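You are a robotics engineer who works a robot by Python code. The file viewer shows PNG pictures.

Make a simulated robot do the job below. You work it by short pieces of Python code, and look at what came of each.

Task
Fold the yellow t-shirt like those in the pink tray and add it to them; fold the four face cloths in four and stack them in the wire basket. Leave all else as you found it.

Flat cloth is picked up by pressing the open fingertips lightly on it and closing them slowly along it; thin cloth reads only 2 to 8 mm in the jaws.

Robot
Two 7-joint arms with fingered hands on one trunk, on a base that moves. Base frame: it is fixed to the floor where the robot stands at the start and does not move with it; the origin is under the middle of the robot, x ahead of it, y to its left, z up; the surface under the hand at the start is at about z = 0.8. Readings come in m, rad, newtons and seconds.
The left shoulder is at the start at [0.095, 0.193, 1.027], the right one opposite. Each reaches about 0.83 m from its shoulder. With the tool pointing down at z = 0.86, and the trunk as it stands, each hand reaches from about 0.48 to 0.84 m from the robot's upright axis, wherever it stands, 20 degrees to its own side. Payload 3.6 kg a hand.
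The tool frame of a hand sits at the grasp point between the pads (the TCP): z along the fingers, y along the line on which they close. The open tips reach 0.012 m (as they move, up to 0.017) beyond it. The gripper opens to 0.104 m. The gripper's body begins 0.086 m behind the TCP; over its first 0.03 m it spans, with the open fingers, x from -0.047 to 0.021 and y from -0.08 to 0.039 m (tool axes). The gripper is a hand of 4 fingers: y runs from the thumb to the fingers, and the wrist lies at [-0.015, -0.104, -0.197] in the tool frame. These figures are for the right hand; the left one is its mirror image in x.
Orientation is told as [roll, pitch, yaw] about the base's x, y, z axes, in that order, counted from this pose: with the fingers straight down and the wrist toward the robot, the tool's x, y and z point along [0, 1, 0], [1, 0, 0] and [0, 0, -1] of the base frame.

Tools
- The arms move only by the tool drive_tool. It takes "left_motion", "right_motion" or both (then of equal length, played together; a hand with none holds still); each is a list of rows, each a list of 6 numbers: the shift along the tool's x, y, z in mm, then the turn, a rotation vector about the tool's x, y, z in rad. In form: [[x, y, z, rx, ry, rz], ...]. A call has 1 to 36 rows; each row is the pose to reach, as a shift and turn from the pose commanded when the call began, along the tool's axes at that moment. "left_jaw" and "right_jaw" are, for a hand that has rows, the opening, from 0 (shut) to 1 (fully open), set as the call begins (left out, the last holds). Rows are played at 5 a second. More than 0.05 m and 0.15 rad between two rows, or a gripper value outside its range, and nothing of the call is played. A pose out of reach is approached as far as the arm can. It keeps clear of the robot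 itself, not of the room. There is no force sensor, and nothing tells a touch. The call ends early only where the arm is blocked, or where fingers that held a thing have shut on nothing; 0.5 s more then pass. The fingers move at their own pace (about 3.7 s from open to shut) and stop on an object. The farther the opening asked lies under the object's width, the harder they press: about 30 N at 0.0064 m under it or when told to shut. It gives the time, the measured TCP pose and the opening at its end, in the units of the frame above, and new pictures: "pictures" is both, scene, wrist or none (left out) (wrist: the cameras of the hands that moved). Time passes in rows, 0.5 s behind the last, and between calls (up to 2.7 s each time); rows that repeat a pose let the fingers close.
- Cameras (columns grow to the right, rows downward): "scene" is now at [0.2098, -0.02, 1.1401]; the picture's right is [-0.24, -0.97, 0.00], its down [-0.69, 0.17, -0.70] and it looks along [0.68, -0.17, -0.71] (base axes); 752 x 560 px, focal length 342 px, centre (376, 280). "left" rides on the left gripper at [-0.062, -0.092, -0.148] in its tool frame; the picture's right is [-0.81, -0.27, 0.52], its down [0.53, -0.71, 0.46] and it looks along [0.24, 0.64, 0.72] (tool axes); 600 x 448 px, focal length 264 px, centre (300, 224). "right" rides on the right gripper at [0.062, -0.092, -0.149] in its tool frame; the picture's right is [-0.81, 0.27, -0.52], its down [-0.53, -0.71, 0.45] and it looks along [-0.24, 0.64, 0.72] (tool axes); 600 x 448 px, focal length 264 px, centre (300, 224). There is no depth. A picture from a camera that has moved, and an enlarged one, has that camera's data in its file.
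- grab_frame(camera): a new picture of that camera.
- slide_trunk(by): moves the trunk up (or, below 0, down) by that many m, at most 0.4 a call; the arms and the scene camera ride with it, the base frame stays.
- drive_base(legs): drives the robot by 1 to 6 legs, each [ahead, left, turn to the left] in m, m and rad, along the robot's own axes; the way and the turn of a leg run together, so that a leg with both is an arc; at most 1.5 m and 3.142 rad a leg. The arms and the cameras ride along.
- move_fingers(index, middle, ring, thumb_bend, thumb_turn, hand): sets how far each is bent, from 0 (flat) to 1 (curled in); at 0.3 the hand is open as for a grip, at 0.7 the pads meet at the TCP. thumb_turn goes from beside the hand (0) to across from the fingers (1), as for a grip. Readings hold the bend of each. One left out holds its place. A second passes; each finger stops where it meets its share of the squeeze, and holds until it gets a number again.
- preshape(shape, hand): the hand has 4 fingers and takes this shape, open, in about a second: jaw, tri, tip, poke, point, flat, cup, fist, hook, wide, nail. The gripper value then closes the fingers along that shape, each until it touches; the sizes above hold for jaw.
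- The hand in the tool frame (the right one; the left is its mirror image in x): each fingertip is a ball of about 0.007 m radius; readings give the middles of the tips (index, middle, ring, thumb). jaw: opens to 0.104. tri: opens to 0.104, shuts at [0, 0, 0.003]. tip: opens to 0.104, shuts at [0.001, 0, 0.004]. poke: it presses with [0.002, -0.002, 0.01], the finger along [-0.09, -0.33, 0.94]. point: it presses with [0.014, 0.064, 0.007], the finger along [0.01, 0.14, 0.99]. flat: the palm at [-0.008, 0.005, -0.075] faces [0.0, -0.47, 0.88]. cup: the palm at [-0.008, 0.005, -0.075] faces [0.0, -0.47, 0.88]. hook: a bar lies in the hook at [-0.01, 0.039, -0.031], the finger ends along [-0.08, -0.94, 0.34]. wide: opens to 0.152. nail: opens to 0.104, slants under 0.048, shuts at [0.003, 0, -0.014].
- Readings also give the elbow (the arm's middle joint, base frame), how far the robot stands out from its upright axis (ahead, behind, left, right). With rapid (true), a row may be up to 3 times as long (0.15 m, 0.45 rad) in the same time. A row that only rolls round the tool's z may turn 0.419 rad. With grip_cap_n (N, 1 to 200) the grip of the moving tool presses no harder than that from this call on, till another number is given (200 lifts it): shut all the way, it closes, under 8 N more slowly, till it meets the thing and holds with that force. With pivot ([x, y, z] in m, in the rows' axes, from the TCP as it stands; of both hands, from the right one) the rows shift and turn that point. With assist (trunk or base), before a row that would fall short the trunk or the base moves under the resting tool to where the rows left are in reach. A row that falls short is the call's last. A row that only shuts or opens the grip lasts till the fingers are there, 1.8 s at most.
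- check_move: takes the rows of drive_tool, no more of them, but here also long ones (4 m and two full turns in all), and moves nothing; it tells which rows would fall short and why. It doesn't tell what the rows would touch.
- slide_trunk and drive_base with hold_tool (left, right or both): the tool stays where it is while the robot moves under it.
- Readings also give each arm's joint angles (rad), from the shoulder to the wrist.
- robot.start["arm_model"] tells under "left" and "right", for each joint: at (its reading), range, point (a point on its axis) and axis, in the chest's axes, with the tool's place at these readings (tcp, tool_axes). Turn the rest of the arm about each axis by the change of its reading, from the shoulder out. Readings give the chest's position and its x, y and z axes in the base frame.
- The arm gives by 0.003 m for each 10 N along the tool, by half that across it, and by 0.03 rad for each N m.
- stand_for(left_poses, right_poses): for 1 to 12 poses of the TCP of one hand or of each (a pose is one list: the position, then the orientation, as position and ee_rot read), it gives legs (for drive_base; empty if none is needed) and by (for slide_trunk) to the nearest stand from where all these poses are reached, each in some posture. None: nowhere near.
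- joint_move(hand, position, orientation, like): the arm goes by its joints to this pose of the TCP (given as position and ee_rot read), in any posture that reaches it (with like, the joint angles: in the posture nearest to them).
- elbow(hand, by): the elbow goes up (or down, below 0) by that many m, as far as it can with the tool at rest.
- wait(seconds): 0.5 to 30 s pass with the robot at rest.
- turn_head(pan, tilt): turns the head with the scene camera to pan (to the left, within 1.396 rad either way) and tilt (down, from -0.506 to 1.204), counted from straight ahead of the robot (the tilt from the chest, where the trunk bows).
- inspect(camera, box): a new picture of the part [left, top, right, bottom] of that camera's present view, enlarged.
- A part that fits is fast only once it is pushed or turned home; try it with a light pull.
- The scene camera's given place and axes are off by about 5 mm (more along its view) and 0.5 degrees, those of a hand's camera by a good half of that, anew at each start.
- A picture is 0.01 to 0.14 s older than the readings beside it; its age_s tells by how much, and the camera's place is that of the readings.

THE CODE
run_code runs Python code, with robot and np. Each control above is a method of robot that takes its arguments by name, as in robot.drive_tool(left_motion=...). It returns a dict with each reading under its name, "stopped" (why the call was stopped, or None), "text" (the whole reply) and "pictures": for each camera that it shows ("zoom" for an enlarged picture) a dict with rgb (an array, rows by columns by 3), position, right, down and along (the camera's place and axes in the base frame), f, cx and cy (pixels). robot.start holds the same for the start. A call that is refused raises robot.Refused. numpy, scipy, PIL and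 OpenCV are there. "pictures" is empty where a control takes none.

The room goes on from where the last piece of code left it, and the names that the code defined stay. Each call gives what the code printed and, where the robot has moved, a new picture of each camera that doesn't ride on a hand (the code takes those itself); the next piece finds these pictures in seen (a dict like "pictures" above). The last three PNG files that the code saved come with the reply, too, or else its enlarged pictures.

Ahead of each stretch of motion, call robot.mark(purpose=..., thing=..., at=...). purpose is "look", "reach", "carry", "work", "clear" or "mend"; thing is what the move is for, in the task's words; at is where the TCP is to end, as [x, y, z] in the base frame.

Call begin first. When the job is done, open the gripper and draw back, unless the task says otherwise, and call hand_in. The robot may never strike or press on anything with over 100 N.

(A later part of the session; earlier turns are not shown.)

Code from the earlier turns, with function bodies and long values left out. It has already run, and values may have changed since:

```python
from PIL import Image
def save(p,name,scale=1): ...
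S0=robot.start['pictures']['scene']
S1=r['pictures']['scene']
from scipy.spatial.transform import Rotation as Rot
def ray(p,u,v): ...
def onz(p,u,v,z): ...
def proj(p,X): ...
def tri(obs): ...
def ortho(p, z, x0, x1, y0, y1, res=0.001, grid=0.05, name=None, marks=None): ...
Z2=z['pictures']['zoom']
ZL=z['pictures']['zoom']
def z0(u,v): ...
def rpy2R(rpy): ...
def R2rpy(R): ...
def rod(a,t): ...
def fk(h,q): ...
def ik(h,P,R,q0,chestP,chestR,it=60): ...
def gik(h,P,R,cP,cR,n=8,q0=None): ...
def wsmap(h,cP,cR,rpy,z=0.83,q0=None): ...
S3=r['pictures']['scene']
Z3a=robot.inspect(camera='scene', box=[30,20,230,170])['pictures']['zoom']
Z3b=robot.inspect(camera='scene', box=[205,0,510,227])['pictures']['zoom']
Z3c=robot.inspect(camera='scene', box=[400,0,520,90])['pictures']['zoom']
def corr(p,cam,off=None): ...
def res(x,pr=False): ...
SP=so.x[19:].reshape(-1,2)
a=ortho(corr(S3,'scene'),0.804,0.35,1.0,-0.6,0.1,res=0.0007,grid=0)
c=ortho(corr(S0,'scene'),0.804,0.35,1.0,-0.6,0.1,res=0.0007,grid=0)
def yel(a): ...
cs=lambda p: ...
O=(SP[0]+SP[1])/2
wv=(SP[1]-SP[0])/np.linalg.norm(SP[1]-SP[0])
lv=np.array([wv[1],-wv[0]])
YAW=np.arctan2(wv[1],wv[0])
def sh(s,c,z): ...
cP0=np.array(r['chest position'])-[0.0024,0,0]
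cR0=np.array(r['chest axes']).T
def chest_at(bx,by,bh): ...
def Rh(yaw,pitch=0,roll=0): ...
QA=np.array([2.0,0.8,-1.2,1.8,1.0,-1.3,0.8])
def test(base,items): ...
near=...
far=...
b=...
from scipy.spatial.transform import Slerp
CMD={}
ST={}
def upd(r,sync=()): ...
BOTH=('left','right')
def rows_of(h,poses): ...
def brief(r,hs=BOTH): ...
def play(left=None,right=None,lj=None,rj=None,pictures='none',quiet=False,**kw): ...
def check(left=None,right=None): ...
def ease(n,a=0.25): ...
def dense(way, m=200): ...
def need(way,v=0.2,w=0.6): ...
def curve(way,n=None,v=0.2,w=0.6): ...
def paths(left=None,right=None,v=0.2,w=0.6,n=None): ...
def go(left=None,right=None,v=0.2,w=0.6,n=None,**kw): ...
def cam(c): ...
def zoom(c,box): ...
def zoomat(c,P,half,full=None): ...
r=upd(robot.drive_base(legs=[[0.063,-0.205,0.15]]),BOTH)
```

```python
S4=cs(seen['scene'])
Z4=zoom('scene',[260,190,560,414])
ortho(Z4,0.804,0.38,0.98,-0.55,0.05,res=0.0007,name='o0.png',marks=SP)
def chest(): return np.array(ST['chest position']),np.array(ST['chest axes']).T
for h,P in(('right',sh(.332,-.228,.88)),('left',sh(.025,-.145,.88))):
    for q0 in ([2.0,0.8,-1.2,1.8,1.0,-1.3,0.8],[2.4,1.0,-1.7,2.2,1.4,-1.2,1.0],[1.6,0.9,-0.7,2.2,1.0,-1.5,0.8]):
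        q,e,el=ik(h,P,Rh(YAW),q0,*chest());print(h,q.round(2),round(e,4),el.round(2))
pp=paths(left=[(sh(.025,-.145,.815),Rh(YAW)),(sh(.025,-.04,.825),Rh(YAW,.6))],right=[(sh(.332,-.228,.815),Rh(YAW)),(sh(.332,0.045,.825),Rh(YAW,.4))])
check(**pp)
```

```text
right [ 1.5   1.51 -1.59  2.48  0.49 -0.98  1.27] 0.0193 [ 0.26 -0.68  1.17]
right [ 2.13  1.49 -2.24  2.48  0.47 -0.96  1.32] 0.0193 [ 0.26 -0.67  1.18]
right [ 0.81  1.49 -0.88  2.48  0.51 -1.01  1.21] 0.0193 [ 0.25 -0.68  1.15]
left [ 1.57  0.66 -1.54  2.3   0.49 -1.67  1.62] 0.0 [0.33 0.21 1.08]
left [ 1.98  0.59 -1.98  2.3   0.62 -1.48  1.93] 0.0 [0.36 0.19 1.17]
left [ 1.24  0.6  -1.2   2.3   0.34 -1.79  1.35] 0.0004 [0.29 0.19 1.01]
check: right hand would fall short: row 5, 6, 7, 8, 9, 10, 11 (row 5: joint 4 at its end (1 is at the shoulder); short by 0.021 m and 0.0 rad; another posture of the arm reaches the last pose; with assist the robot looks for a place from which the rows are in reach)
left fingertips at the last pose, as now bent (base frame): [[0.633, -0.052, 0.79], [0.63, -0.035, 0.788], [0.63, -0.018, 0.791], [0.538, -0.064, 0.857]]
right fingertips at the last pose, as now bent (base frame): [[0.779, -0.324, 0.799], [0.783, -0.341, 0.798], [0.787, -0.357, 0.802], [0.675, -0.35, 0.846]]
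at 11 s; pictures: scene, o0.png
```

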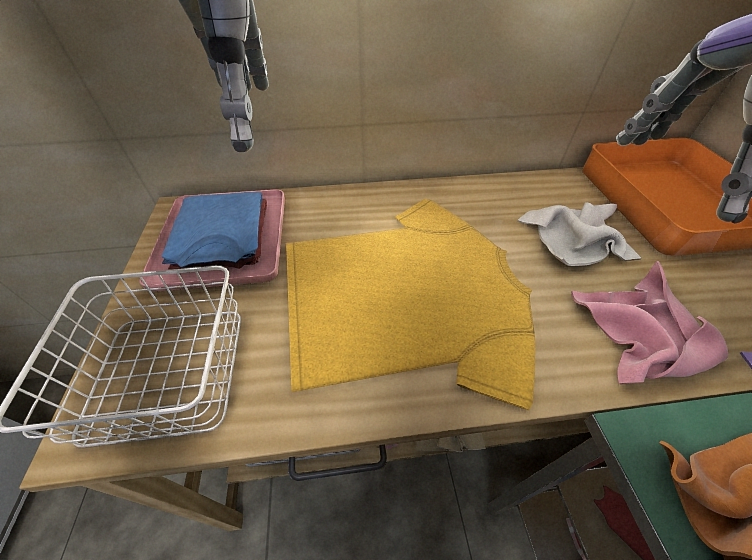

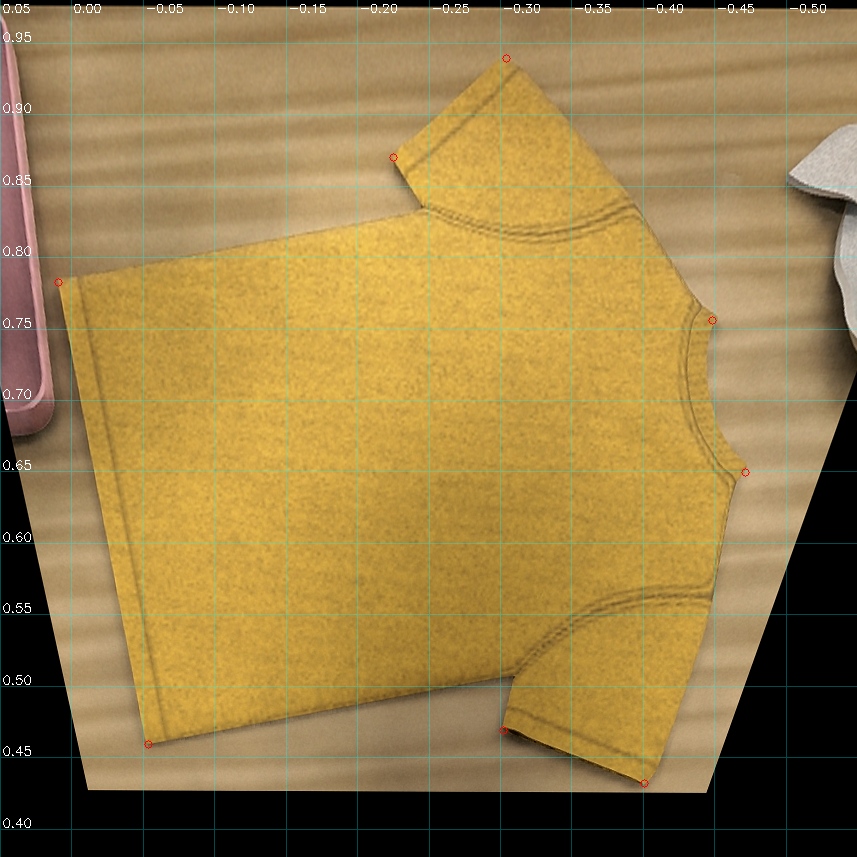

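```python
P=sh(.332,-.15,.93);Rr=Rh(YAW,0.08)
q,e,el=ik('right',P,Rr,[2.0,1.1,-1.8,2.3,0.7,-1.2,1.2],*chest());print(q.round(2),e,el.round(2))
robot.mark(purpose='reach', thing='yellow t-shirt', at=sh(.332,-.228,.82).round(3).tolist())
r=upd(robot.joint_move(hand='right',position=P.tolist(),orientation=R2rpy(Rr).tolist(),like=q.tolist()),['right']);brief(r)
pp=paths(left=[(sh(.027,-.135,.93),Rh(YAW)),(sh(.027,-.147,.835),Rh(YAW))],right=[(sh(.332,-.2,.865),Rh(YAW,0.03)),(sh(.332,-.228,.835),Rh(YAW))])
t=check(**pp)
```

```text
[ 2.02  1.34 -1.79  2.33  0.91 -1.12  1.12] 0.00024245750627232182 [ 0.31 -0.66  1.19]
left [0.5546, -0.0709, 1.1776] [-0.002, 0.002, 0.145] w 0.1037 err mm [ 0.5 -1.  -0.3] q [2.06, 0.47, -0.98, 1.94, 1.13, -1.99, 1.21] el [0.3831, 0.164, 1.219]
right [0.5374, -0.3768, 0.9299] [-0.002, 0.08, 0.192] w 0.1037 err mm [0. 0. 0.] q [1.94, 1.34, -1.7, 2.33, 0.9, -1.13, 1.1] el [0.311, -0.656, 1.18]
check: every row is in reach
left fingertips at the last pose, as now bent (base frame): [[0.54, -0.072, 0.832], [0.538, -0.055, 0.831], [0.536, -0.038, 0.835], [0.424, -0.088, 0.833]]
right fingertips at the last pose, as now bent (base frame): [[0.516, -0.374, 0.832], [0.52, -0.39, 0.831], [0.523, -0.407, 0.835], [0.402, -0.402, 0.833]]
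at 15 s; pictures: scene
```

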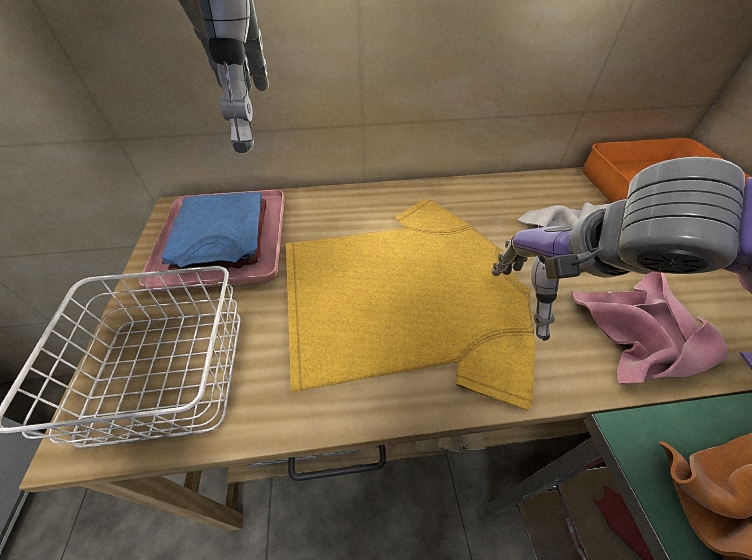

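```python
r=play(**pp,lj=0.33,rj=0.33)
print(r['left_fingertips'],r['right_fingertips'],r['left_bend'])
L5=cam('left');R5=cam('right');save(L5,'l0.png',1.5);save(R5,'r0.png',1.5)
```

```text
left [0.4819, -0.0772, 0.8352] [0.003, -0.003, 0.187] w 0.0347 err mm [-0.1 -0.7  0.2] q [1.59, 0.64, -1.72, 2.22, 0.4, -1.56, 1.72] el [0.33, 0.2, 1.075]
right [0.4605, -0.3911, 0.8351] [0.0, 0.003, 0.194] w 0.0335 err mm [0.1 0.2 0.1] q [1.61, 1.44, -1.89, 2.47, 0.24, -1.0, 1.45] el [0.271, -0.671, 1.157]
["left joints allow a turn about the tool's z of: [1.222, -1.396]", "right joints allow a turn about the tool's z of: [1.571, -0.524]"]
[[-0.0058, 0.0232, 0.0038], [0.0106, 0.0242, 0.004], [0.0275, 0.0252, 0.0001], [-0.0003, -0.0244, 0.0032]] [[0.0061, 0.0242, 0.0045], [-0.011, 0.0248, 0.0037], [-0.0264, 0.0252, -0.0001], [-0.0004, -0.0249, 0.0028]] [0.57, 0.57, 0.57, 0.57, 1.0]
at 17 s; pictures: scene, l0.png, r0.png
```

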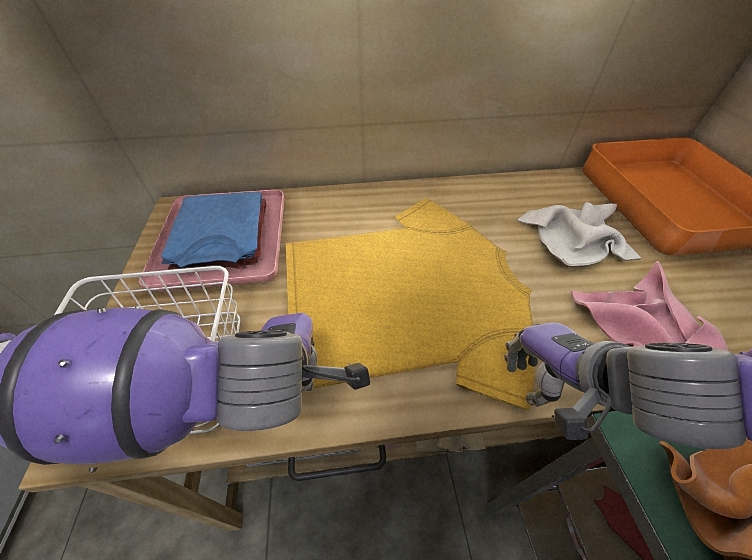

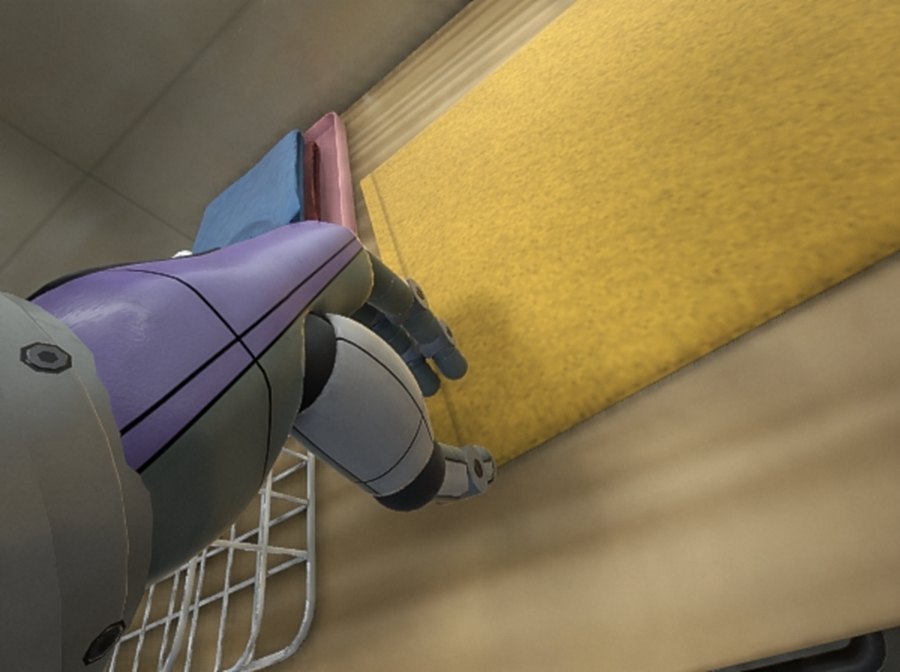

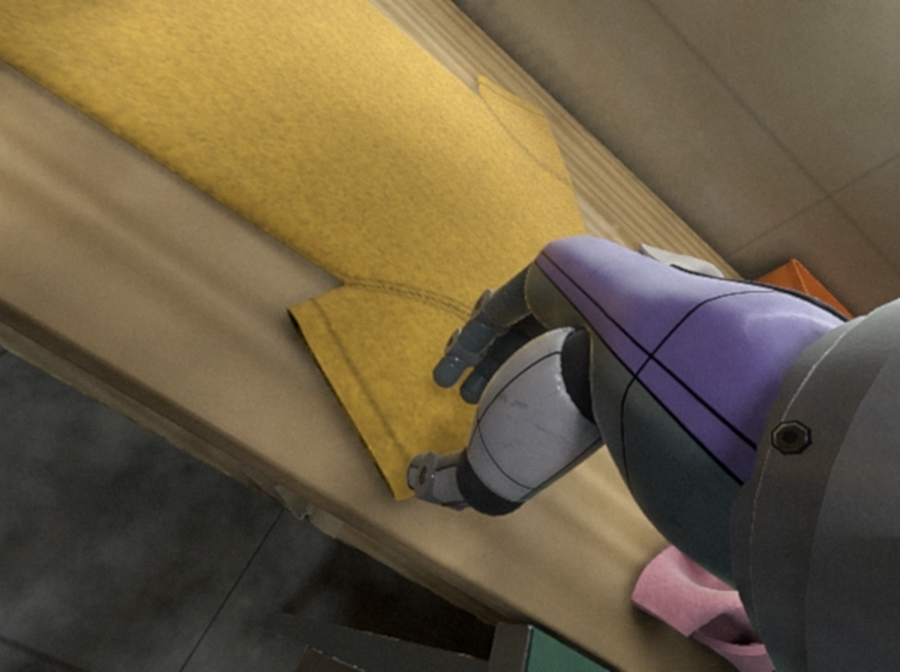

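```python
print(tri([(R5,397/1.5,500/1.5),(cs(Z3b),733,366),(cs(S1),741/2,553/2)]))
print(tri([(R5,289/1.5,308/1.5),(cs(Z3b),580,376),(cs(S1),617/2,604/2)]))
print(tri([(L5,361/1.5,180/1.5),(cs(Z3b),18,219)]))
zr=zoom('right',[170,190,370,340]);zl=zoom('left',[220,200,420,350])
def tips(h):
    P=np.array(ST[h+'_position']);R=rpy2R(ST[h+'_ee_rot']);return np.array(ST[h+'_fingertips'])@R.T+P
print(tips('left').round(4),tips('right').round(4))
print(proj(zr,tips('right')).round(),proj(zl,tips('left')).round())
```

```text
(array([ 0.42975016, -0.39927354,  0.80604633]), [0.0006, 0.001, 0.0013])
(array([ 0.46934471, -0.30149369,  0.80506396]), [0.0002, 0.0007, 0.0007])
(array([0.78482032, 0.00934454, 0.80418262]), [0.0009, 0.0009])
[[ 0.5058 -0.0786  0.8315]
 [ 0.5037 -0.0623  0.8313]
 [ 0.5015 -0.0455  0.8353]
 [ 0.458  -0.082   0.8319]] [[ 0.4831 -0.3805  0.8305]
 [ 0.4869 -0.3971  0.8313]
 [ 0.4903 -0.4121  0.8351]
 [ 0.4361 -0.3963  0.8324]]
[[380. 176.]
 [437. 207.]
 [493. 231.]
 [343. 370.]] [[246. 139.]
 [192. 170.]
 [130. 195.]
 [288. 329.]]
at 17 s; pictures: 037_zoom.png, 038_zoom.png
```

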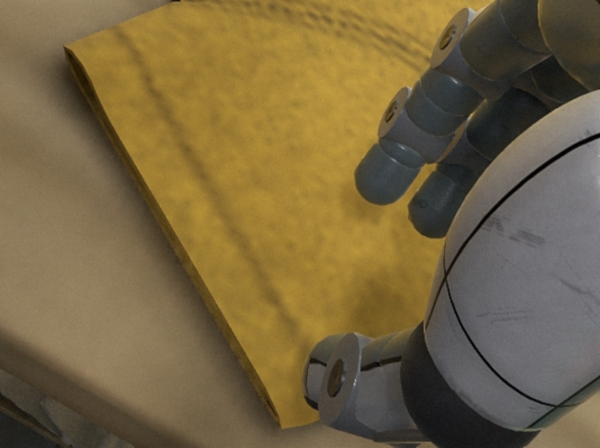

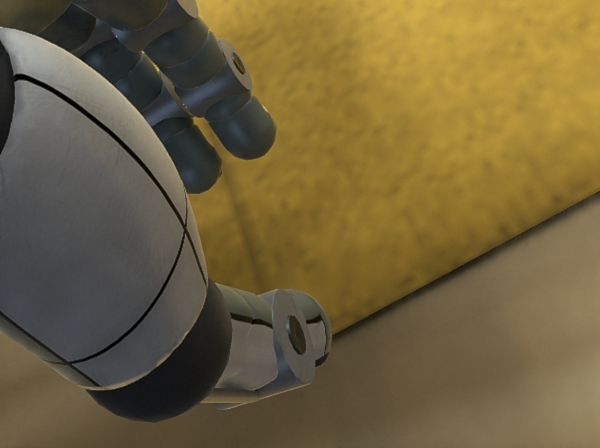

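```python
r=go(left=[(sh(.027,-.144,.8115),Rh(YAW))],right=[(sh(.330,-.226,.8115),Rh(YAW))],v=0.04)
print(r['left_fingertips'],r['right_fingertips'])
print(tips('left').round(4),tips('right').round(4))
zr=zoom('right',[170,190,370,340]);zl=zoom('left',[220,200,420,350])
```

```text
left [0.4853, -0.0769, 0.813] [0.002, -0.007, 0.188] w 0.0347 err mm [ 0.4 -1.   1.5] q [1.55, 0.63, -1.74, 2.17, 0.34, -1.52, 1.72] el [0.326, 0.197, 1.064]
right [0.4616, -0.3886, 0.8136] [-0.002, 0.002, 0.194] w 0.0339 err mm [-0.4  0.4  2.1] q [1.56, 1.39, -1.9, 2.42, 0.16, -0.98, 1.5] el [0.282, -0.666, 1.146]
["left joints allow a turn about the tool's z of: [1.222, -1.396]", "right joints allow a turn about the tool's z of: [1.571, -0.524]"]
[[-0.0058, 0.0232, 0.0038], [0.0106, 0.0242, 0.004], [0.0275, 0.0252, 0.0001], [-0.0003, -0.0244, 0.0032]] [[0.0061, 0.0242, 0.0045], [-0.011, 0.0248, 0.0037], [-0.0264, 0.0252, -0.0001], [-0.0004, -0.0249, 0.0028]]
[[ 0.5092 -0.0782  0.8094]
 [ 0.5071 -0.062   0.8092]
 [ 0.5049 -0.0452  0.8131]
 [ 0.4614 -0.0817  0.8096]] [[ 0.4842 -0.378   0.809 ]
 [ 0.488  -0.3946  0.8099]
 [ 0.4914 -0.4096  0.8137]
 [ 0.4372 -0.3938  0.8109]]
at 19 s; pictures: scene, 040_zoom.png, 041_zoom.png
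```

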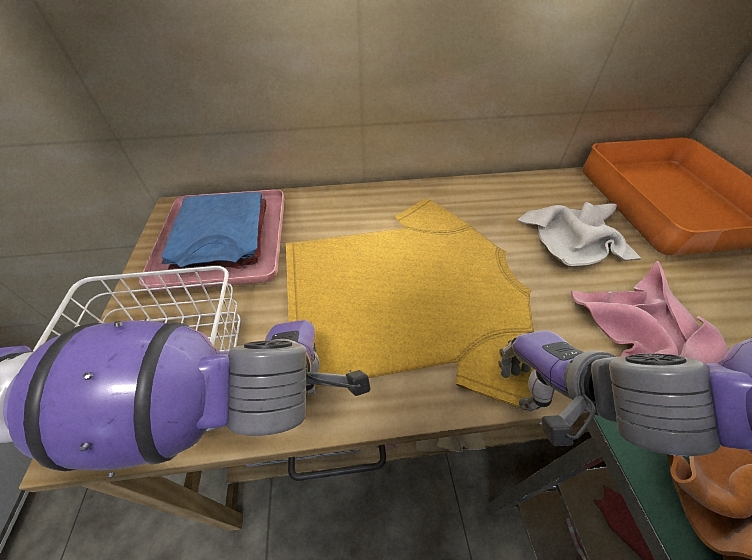

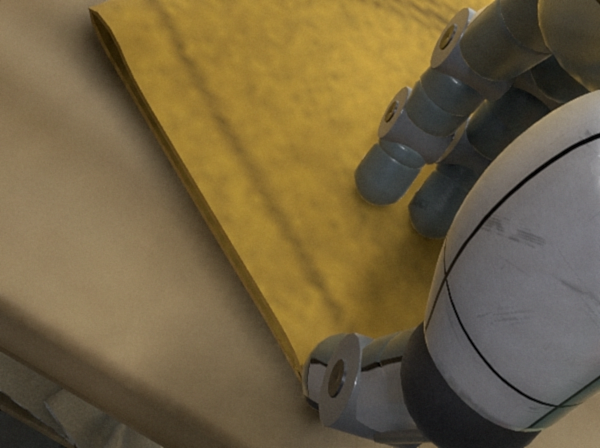

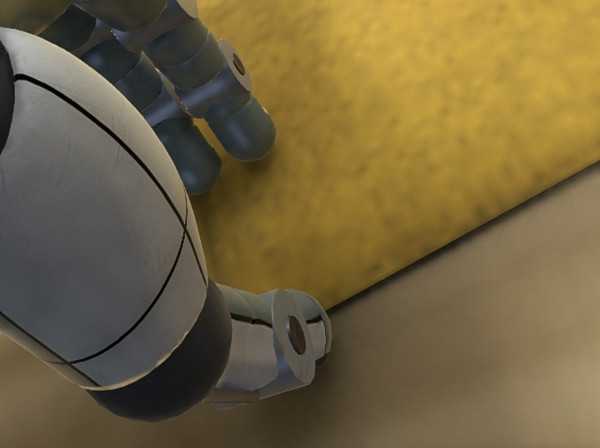

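```python
def lin(h,P,n,R=None):
    P0,R0=CMD[h];R=R0 if R is None else R
    sl=Slerp([0,1],Rot.from_matrix(np.array([R0,R])))
    return [(P0+(np.array(P)-P0)*(i+1)/n,sl((i+1)/n).as_matrix()) for i in range(n)]
a=lin('left',sh(.027,-.131,.8115),6);b=lin('right',sh(.330,-.213,.8115),6)
r=play(left=a+a[-1:]*2,right=b+b[-1:]*2,lj=0,rj=0)
print(r['left_fingertips'],r['right_fingertips'])
zr=zoom('right',[170,190,370,340]);zl=zoom('left',[220,200,420,350])
```

```text
left [0.4984, -0.0745, 0.8139] [0.002, -0.007, 0.188] w 0.0 err mm [ 0.7 -1.1  2.4] q [1.57, 0.62, -1.74, 2.13, 0.37, -1.48, 1.7] el [0.329, 0.196, 1.069]
right [0.4744, -0.3856, 0.8141] [0.0, 0.003, 0.194] w 0.0 err mm [-0.4  0.9  2.6] q [1.58, 1.37, -1.88, 2.38, 0.21, -0.97, 1.48] el [0.289, -0.662, 1.145]
["left joints allow a turn about the tool's z of: [1.222, -1.396]", "right joints allow a turn about the tool's z of: [1.745, -0.524]"]
[[-0.0063, 0.0053, 0.0051], [0.0109, 0.0053, 0.0055], [0.0267, -0.0008, 0.0016], [-0.0003, -0.01, 0.0044]] [[0.0059, 0.0042, 0.005], [-0.0116, 0.0028, 0.0041], [-0.0269, -0.0004, 0.0017], [-0.0001, -0.0074, 0.0041]]
at 21 s; pictures: scene, 044_zoom.png, 045_zoom.png
```

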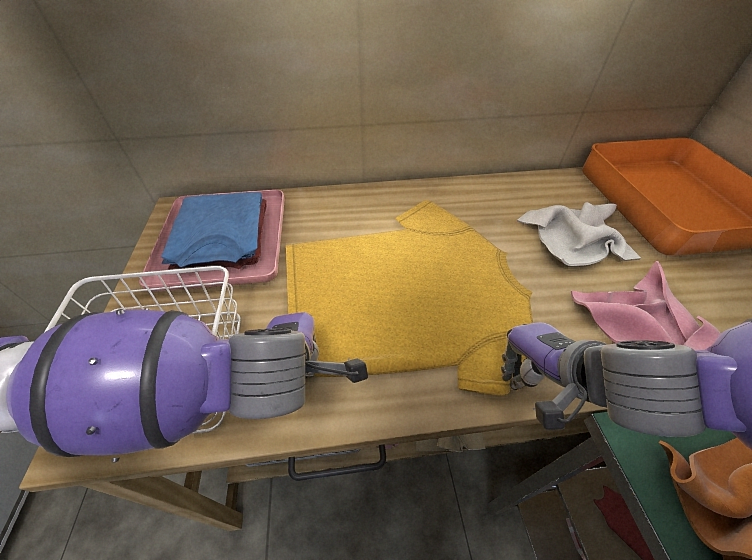

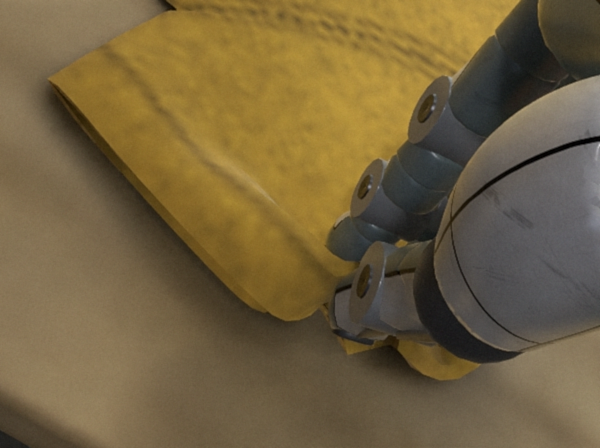

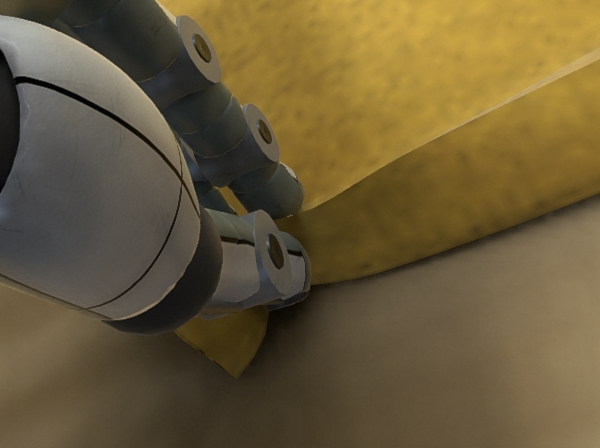

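```python
def arc(s0,s1,cf,sg,r0,r1,z0,z1,p1,phis,hk=0.85):
    out=[]
    for ph in phis:
        u=ph/np.pi;rr=r0+(r1-r0)*u
        out.append((sh(s0+(s1-s0)*u,cf-sg*rr*np.cos(ph),z0+(z1-z0)*u+hk*rr*np.sin(ph)),Rh(YAW,p1*u)))
    return out
ph=ease(16)*np.pi
A=arc(.027,.027,-.083,1,.048,.039,.8135,.823,0.6,ph);B=arc(.330,.330,-.083,1,.130,.122,.8135,.823,0.4,ph)
check(left=A,right=B)
robot.mark(purpose='work', thing='yellow t-shirt', at=B[-1][0].round(3).tolist())
r=play(left=A[:8],right=B[:8])
save(cam('left'),'l0.png',1.5);save(cam('right'),'r0.png',1.5)
```

```text
check: every row is in reach
left fingertips at the last pose, as now bent (base frame): [[0.586, -0.063, 0.817], [0.583, -0.046, 0.817], [0.577, -0.031, 0.822], [0.572, -0.06, 0.826]]
right fingertips at the last pose, as now bent (base frame): [[0.722, -0.332, 0.817], [0.725, -0.349, 0.818], [0.727, -0.365, 0.822], [0.713, -0.341, 0.822]]
left [0.5452, -0.0645, 0.8546] [-0.004, 0.302, 0.19] w 0.0 err mm [ 0.4 -0.2 -0.6] q [1.72, 0.59, -1.57, 1.84, 0.94, -1.4, 1.36] el [0.354, 0.1889, 1.109]
right [0.6021, -0.3615, 0.9257] [0.002, 0.199, 0.195] w 0.0 err mm [-0.3  0.3  0.4] q [1.96, 1.11, -1.67, 1.99, 1.13, -1.15, 0.93] el [0.37, -0.618, 1.179]
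["left joints allow a turn about the tool's z of: [2.618, -2.269]", "right joints allow a turn about the tool's z of: [2.618, -3.316]"]
at 24 s; pictures: scene, l0.png, r0.png
```

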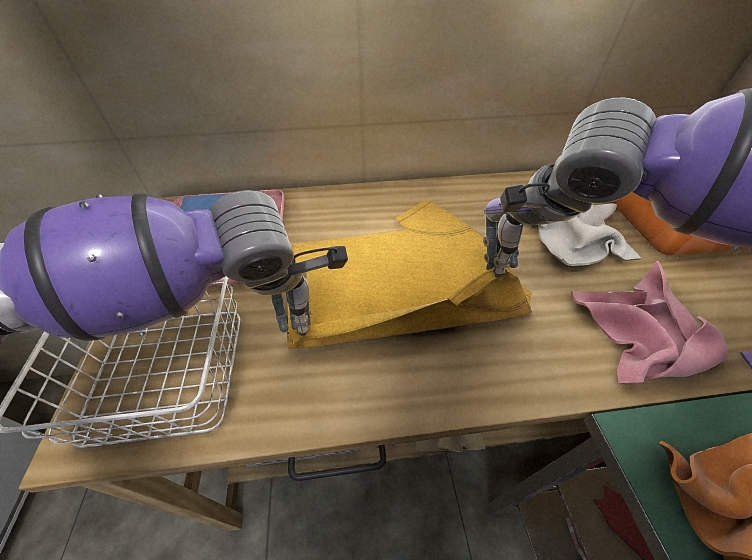

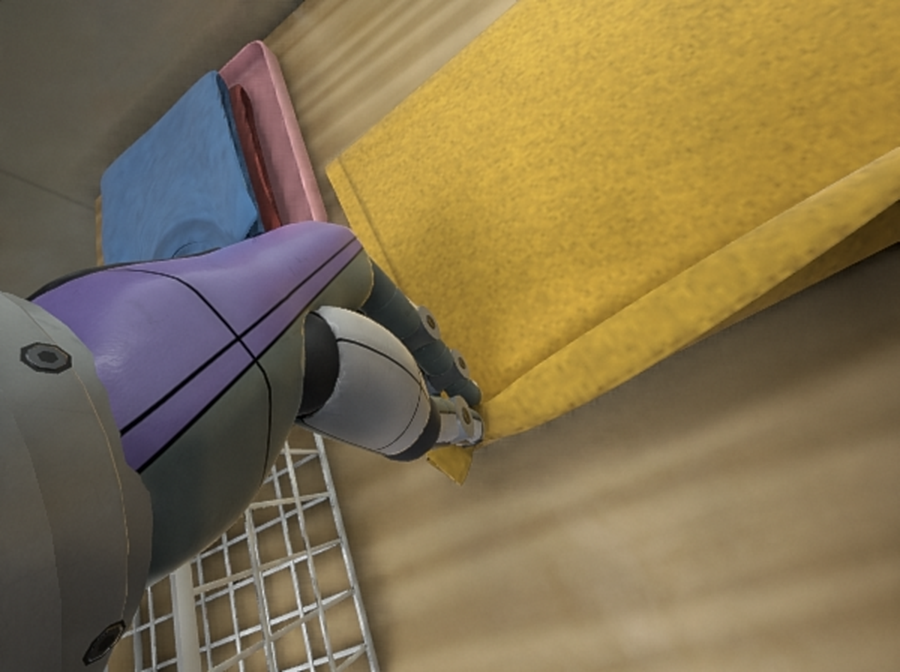

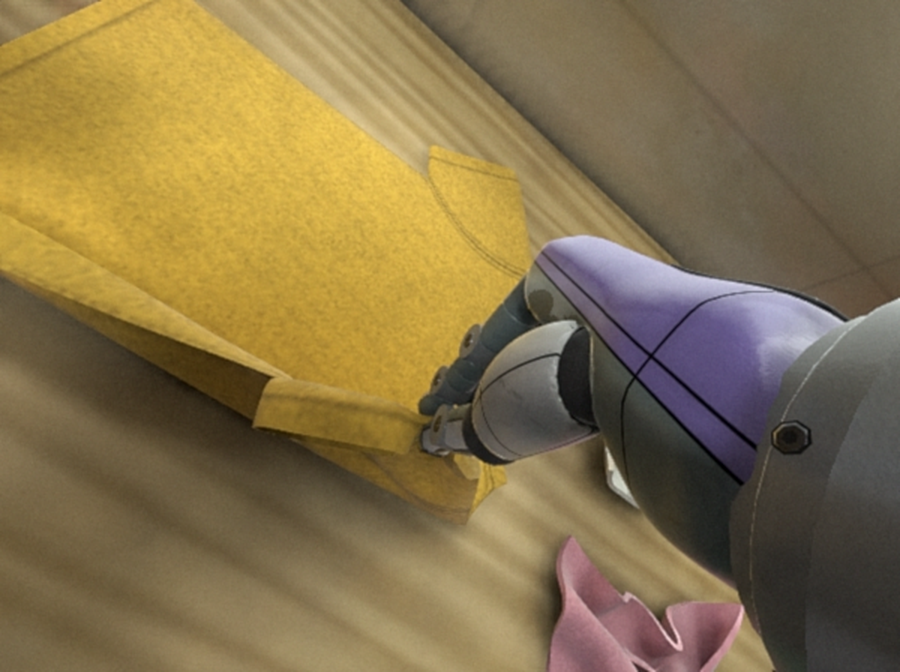

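```python
r=play(left=A[8:],right=B[8:])
def shirtview(p,name,z=0.808,res=0.0007):
    mk=[sh(s,c,0) for s in np.arange(0,0.45,0.04) for c in(-.0875,.0875)]
    ortho(p,z,0.42,0.98,-0.55,0.05,res=res,name=name,marks=mk)
shirtview(zoom('scene',[260,190,560,414]),'o0.png')
save(cam('left'),'l0.png',1.5);save(cam('right'),'r0.png',1.5)
```

```text
left [0.5833, -0.0569, 0.8226] [0.002, 0.6, 0.192] w 0.0 err mm [ 0.2 -0.  -0.4] q [1.7, 0.4, -1.52, 1.29, 1.26, -1.39, 0.96] el [0.381, 0.138, 1.096]
right [0.7215, -0.3379, 0.823] [0.005, 0.4, 0.196] w 0.0 err mm [-0.7  0.7  0. ] q [1.81, 0.58, -1.68, 0.99, 1.44, -1.05, 0.42] el [0.458, -0.483, 1.129]
["left joints allow a turn about the tool's z of: [1.396, -1.222]", "right joints allow a turn about the tool's z of: [1.047, -0.698]"]
at 26 s; pictures: scene, o0.png, l0.png, r0.png
```

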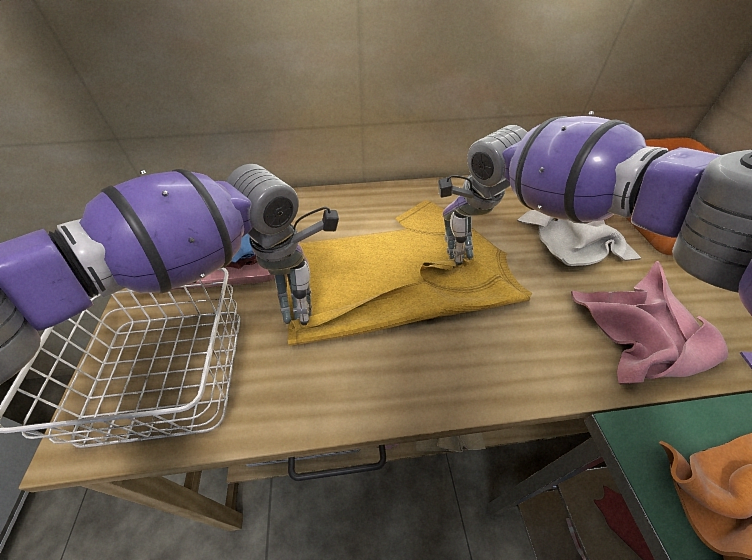

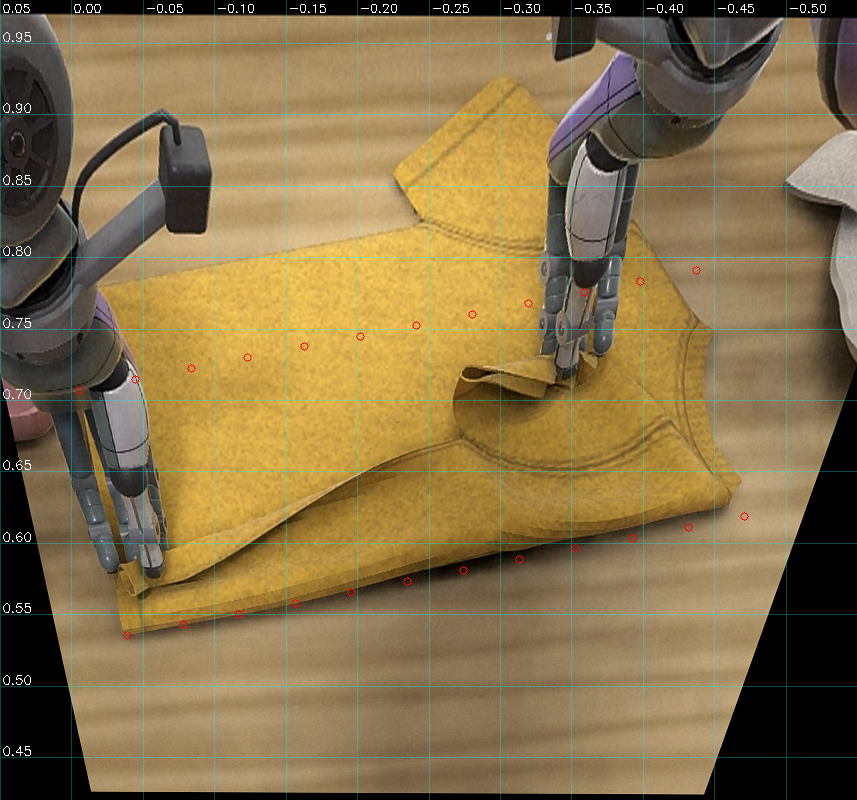

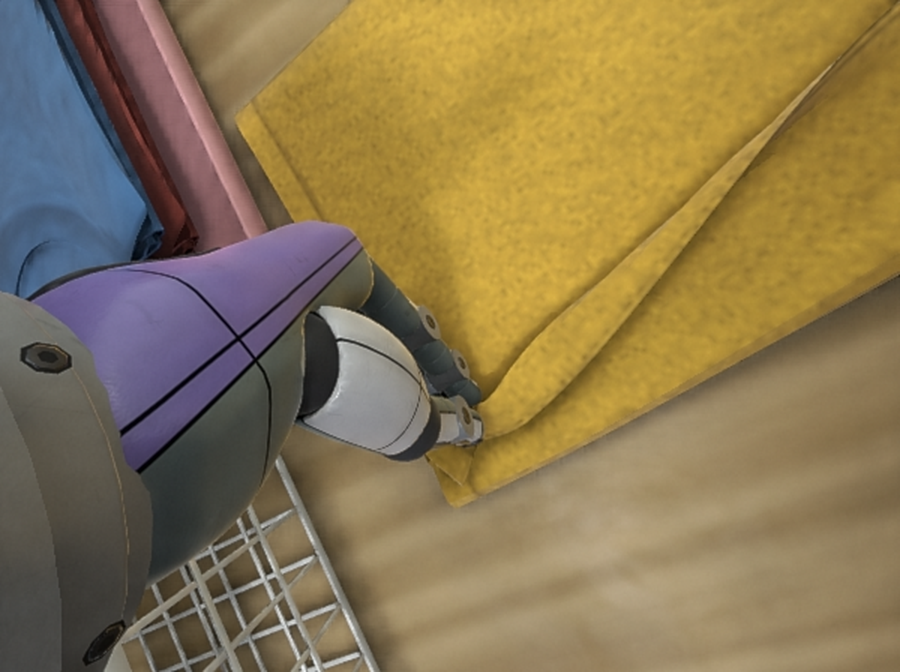

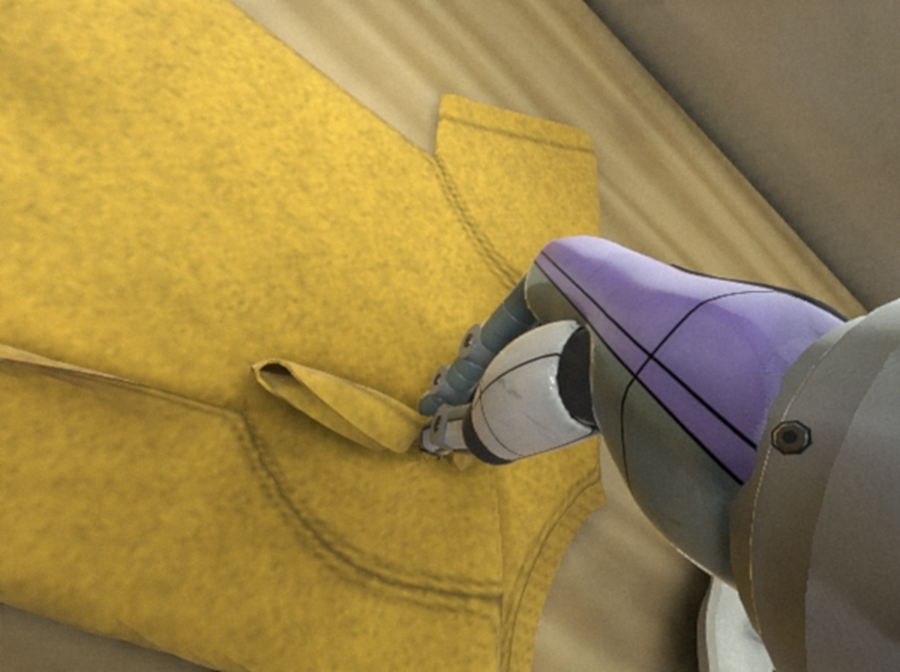

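```python
r=go(right=[(sh(.330,.016,.825),Rh(YAW,.4))],v=0.05,quiet=True)
robot.mark(purpose='clear', thing='yellow t-shirt', at=sh(.33,.05,.89).round(3).tolist())
a=curve([CMD['left'],(sh(.027,-.030,.832),Rh(YAW,.55)),(sh(.027,-.01,.85),Rh(YAW,.45))],7)
b=curve([CMD['right'],(sh(.33,.032,.832),Rh(YAW,.35)),(sh(.33,.05,.85),Rh(YAW,.3))],7)
a+=curve([a[-1],(sh(.03,0.0,.90),Rh(YAW,.1))],4);b+=curve([b[-1],(sh(.33,.06,.90),Rh(YAW,.05))],4)
r=play(left=a,right=b,lj=.33,rj=.33)
shirtview(zoom('scene',[260,190,560,414]),'o0.png')
save(cam('left'),'l0.png',1.5);save(cam('right'),'r0.png',1.5)
```

```text
["right joints allow a turn about the tool's z of: [1.396, -0.873]"]
left [0.6269, -0.0515, 0.8993] [0.0, 0.101, 0.19] w 0.0355 err mm [ 0.  -0.  -0.7] q [1.82, 0.54, -1.57, 1.7, 0.86, -1.32, 1.3] el [0.369, 0.178, 1.134]
right [0.742, -0.3352, 0.9001] [0.005, 0.052, 0.192] w 0.0359 err mm [-0.8 -0.6  0.1] q [1.91, 0.81, -1.68, 1.43, 1.12, -0.89, 0.77] el [0.432, -0.546, 1.162]
["left joints allow a turn about the tool's z of: [2.094, -1.92]", "right joints allow a turn about the tool's z of: [1.745, -1.222]"]
at 30 s; pictures: scene, o0.png, l0.png, r0.png
```

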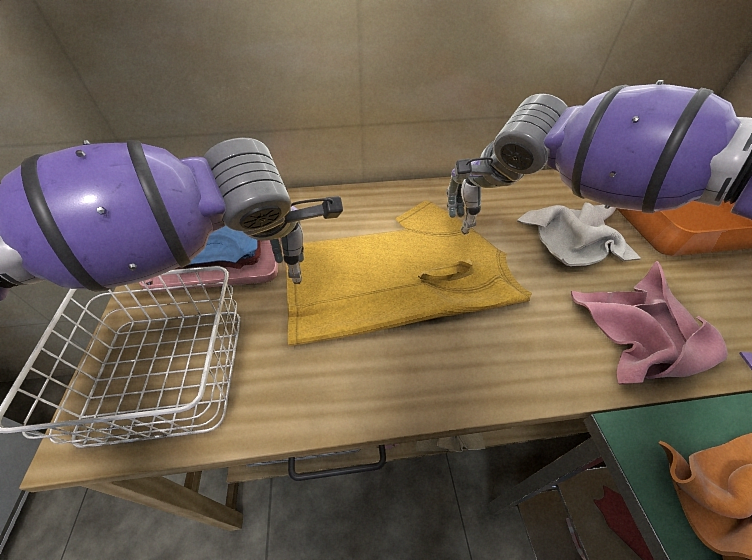

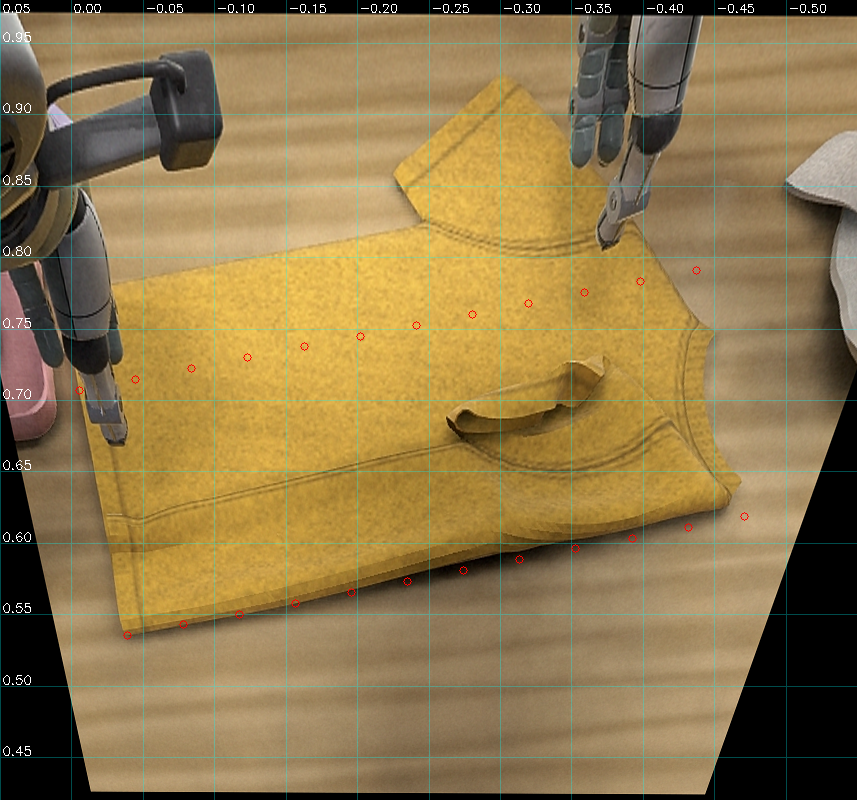

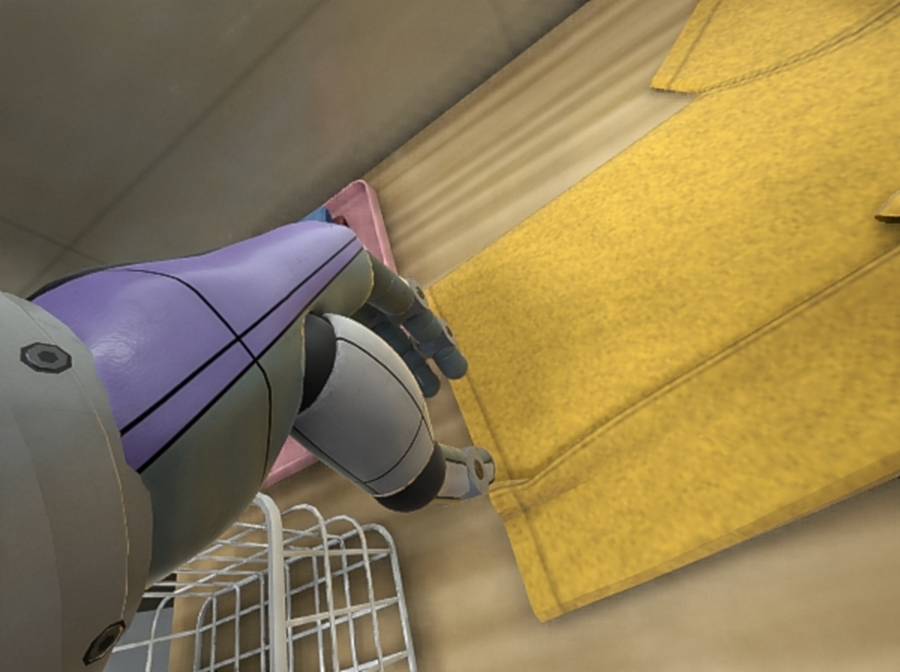

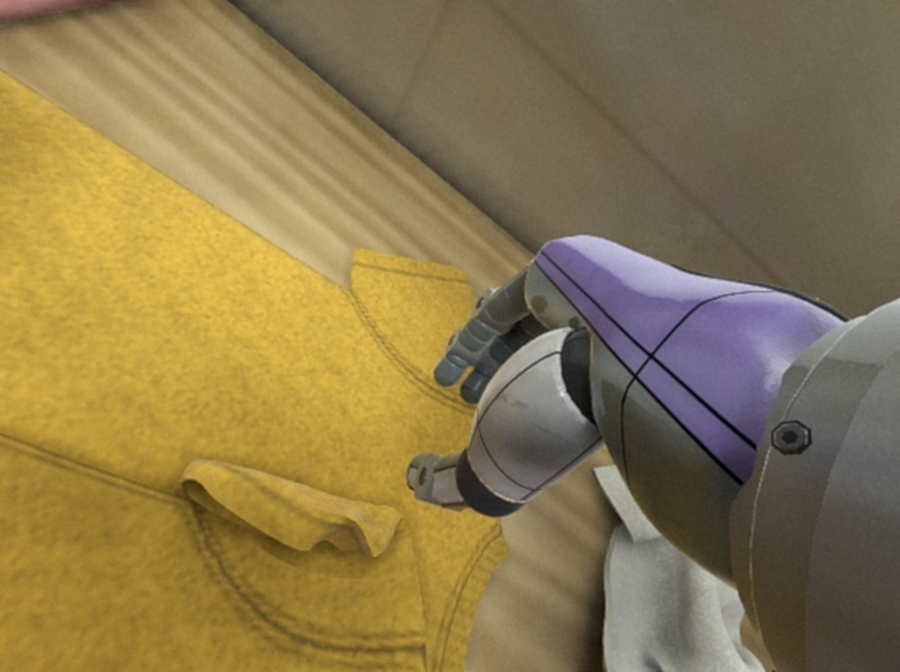

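```python
zr=zoom('right',[100,270,300,420]);zs=zoom('scene',[400,230,540,334])
save(zr,'r0.png',1.5);save(zs,'s0.png',1.2)
ortho(cam('right'),0.808,0.55,0.85,-0.5,-0.2,res=0.0004,name='o0.png');
```

```text
at 30 s; pictures: r0.png, s0.png, o0.png
```

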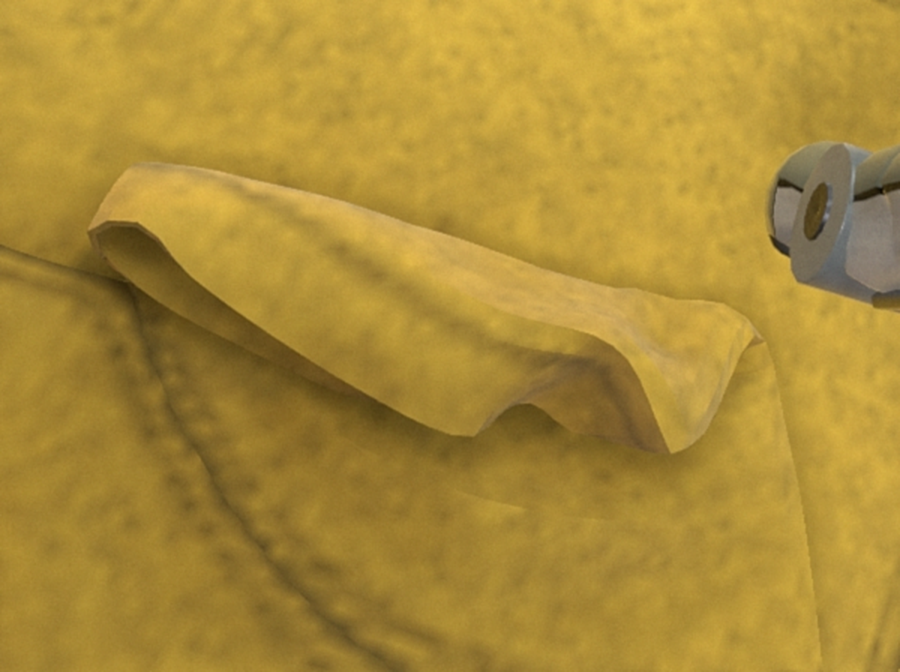

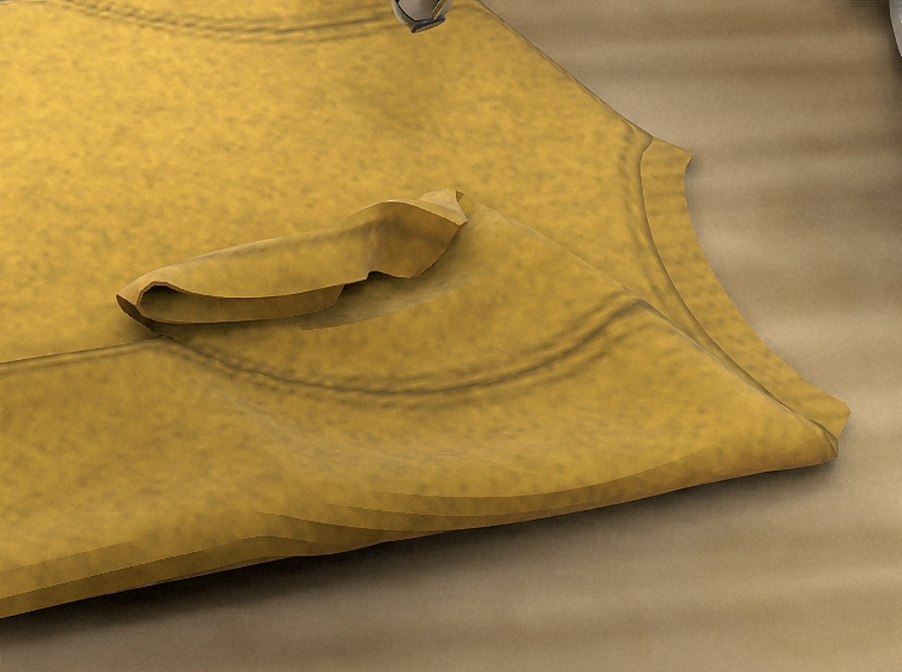

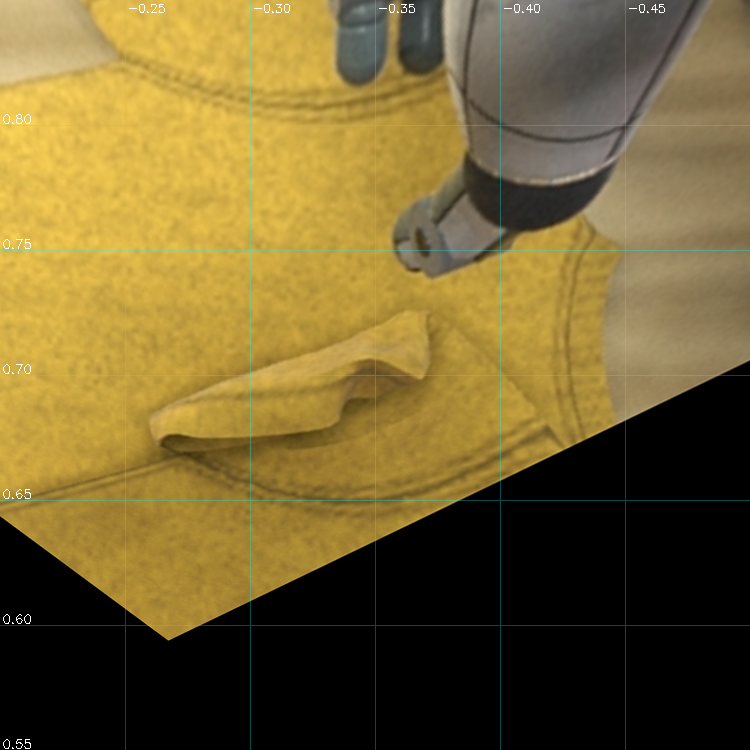

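```python
def tosh(P): d=np.array(P[:2])-O;return np.round([d@lv,d@wv,P[2]],3)
for a,b in [((673,452),(467,221)),((88,232),(117,297)),((473,436),(367,279)),((133,287),(163,337)),((763,343),(463,195))]:
    X,e=tri([(zr,a[0]/1.5,a[1]/1.5),(zs,b[0]/1.2,b[1]/1.2)]);print(X.round(3),tosh(X),e)
for q in [(850,415),(838,458),(692,157),(450,535),(100,595)]:
    print(tosh(onz(zs,q[0]/1.2,q[1]/1.2,0.805)),tosh(onz(zs,q[0]/1.2,q[1]/1.2,0.810)))
S=cam('scene');ortho(S,0.804,0.42,0.98,-0.55,0.05,res=0.0007,name='o0.png',marks=SP);
```

```text
[ 0.693 -0.362  0.834] [0.347 0.006 0.834] [0.0014, 0.0014]
[ 0.671 -0.262  0.826] [0.245 0.003 0.826] [0.0028, 0.0028]
[ 0.679 -0.332  0.825] [ 0.316 -0.002  0.825] [0.0005, 0.0005]
[ 0.669 -0.274  0.811] [ 0.257 -0.001  0.811] [0.0002, 0.0002]
[ 0.722 -0.371  0.815] [0.362 0.033 0.815] [0.0002, 0.0002]
[ 0.444 -0.063  0.805] [ 0.441 -0.066  0.81 ]
[ 0.434 -0.077  0.805] [ 0.43 -0.08  0.81]
[0.446 0.044 0.805] [0.442 0.039 0.81 ]
[ 0.316 -0.08   0.805] [ 0.314 -0.083  0.81 ]
[ 0.216 -0.081  0.805] [ 0.215 -0.084  0.81 ]
at 30 s; pictures: o0.png
```

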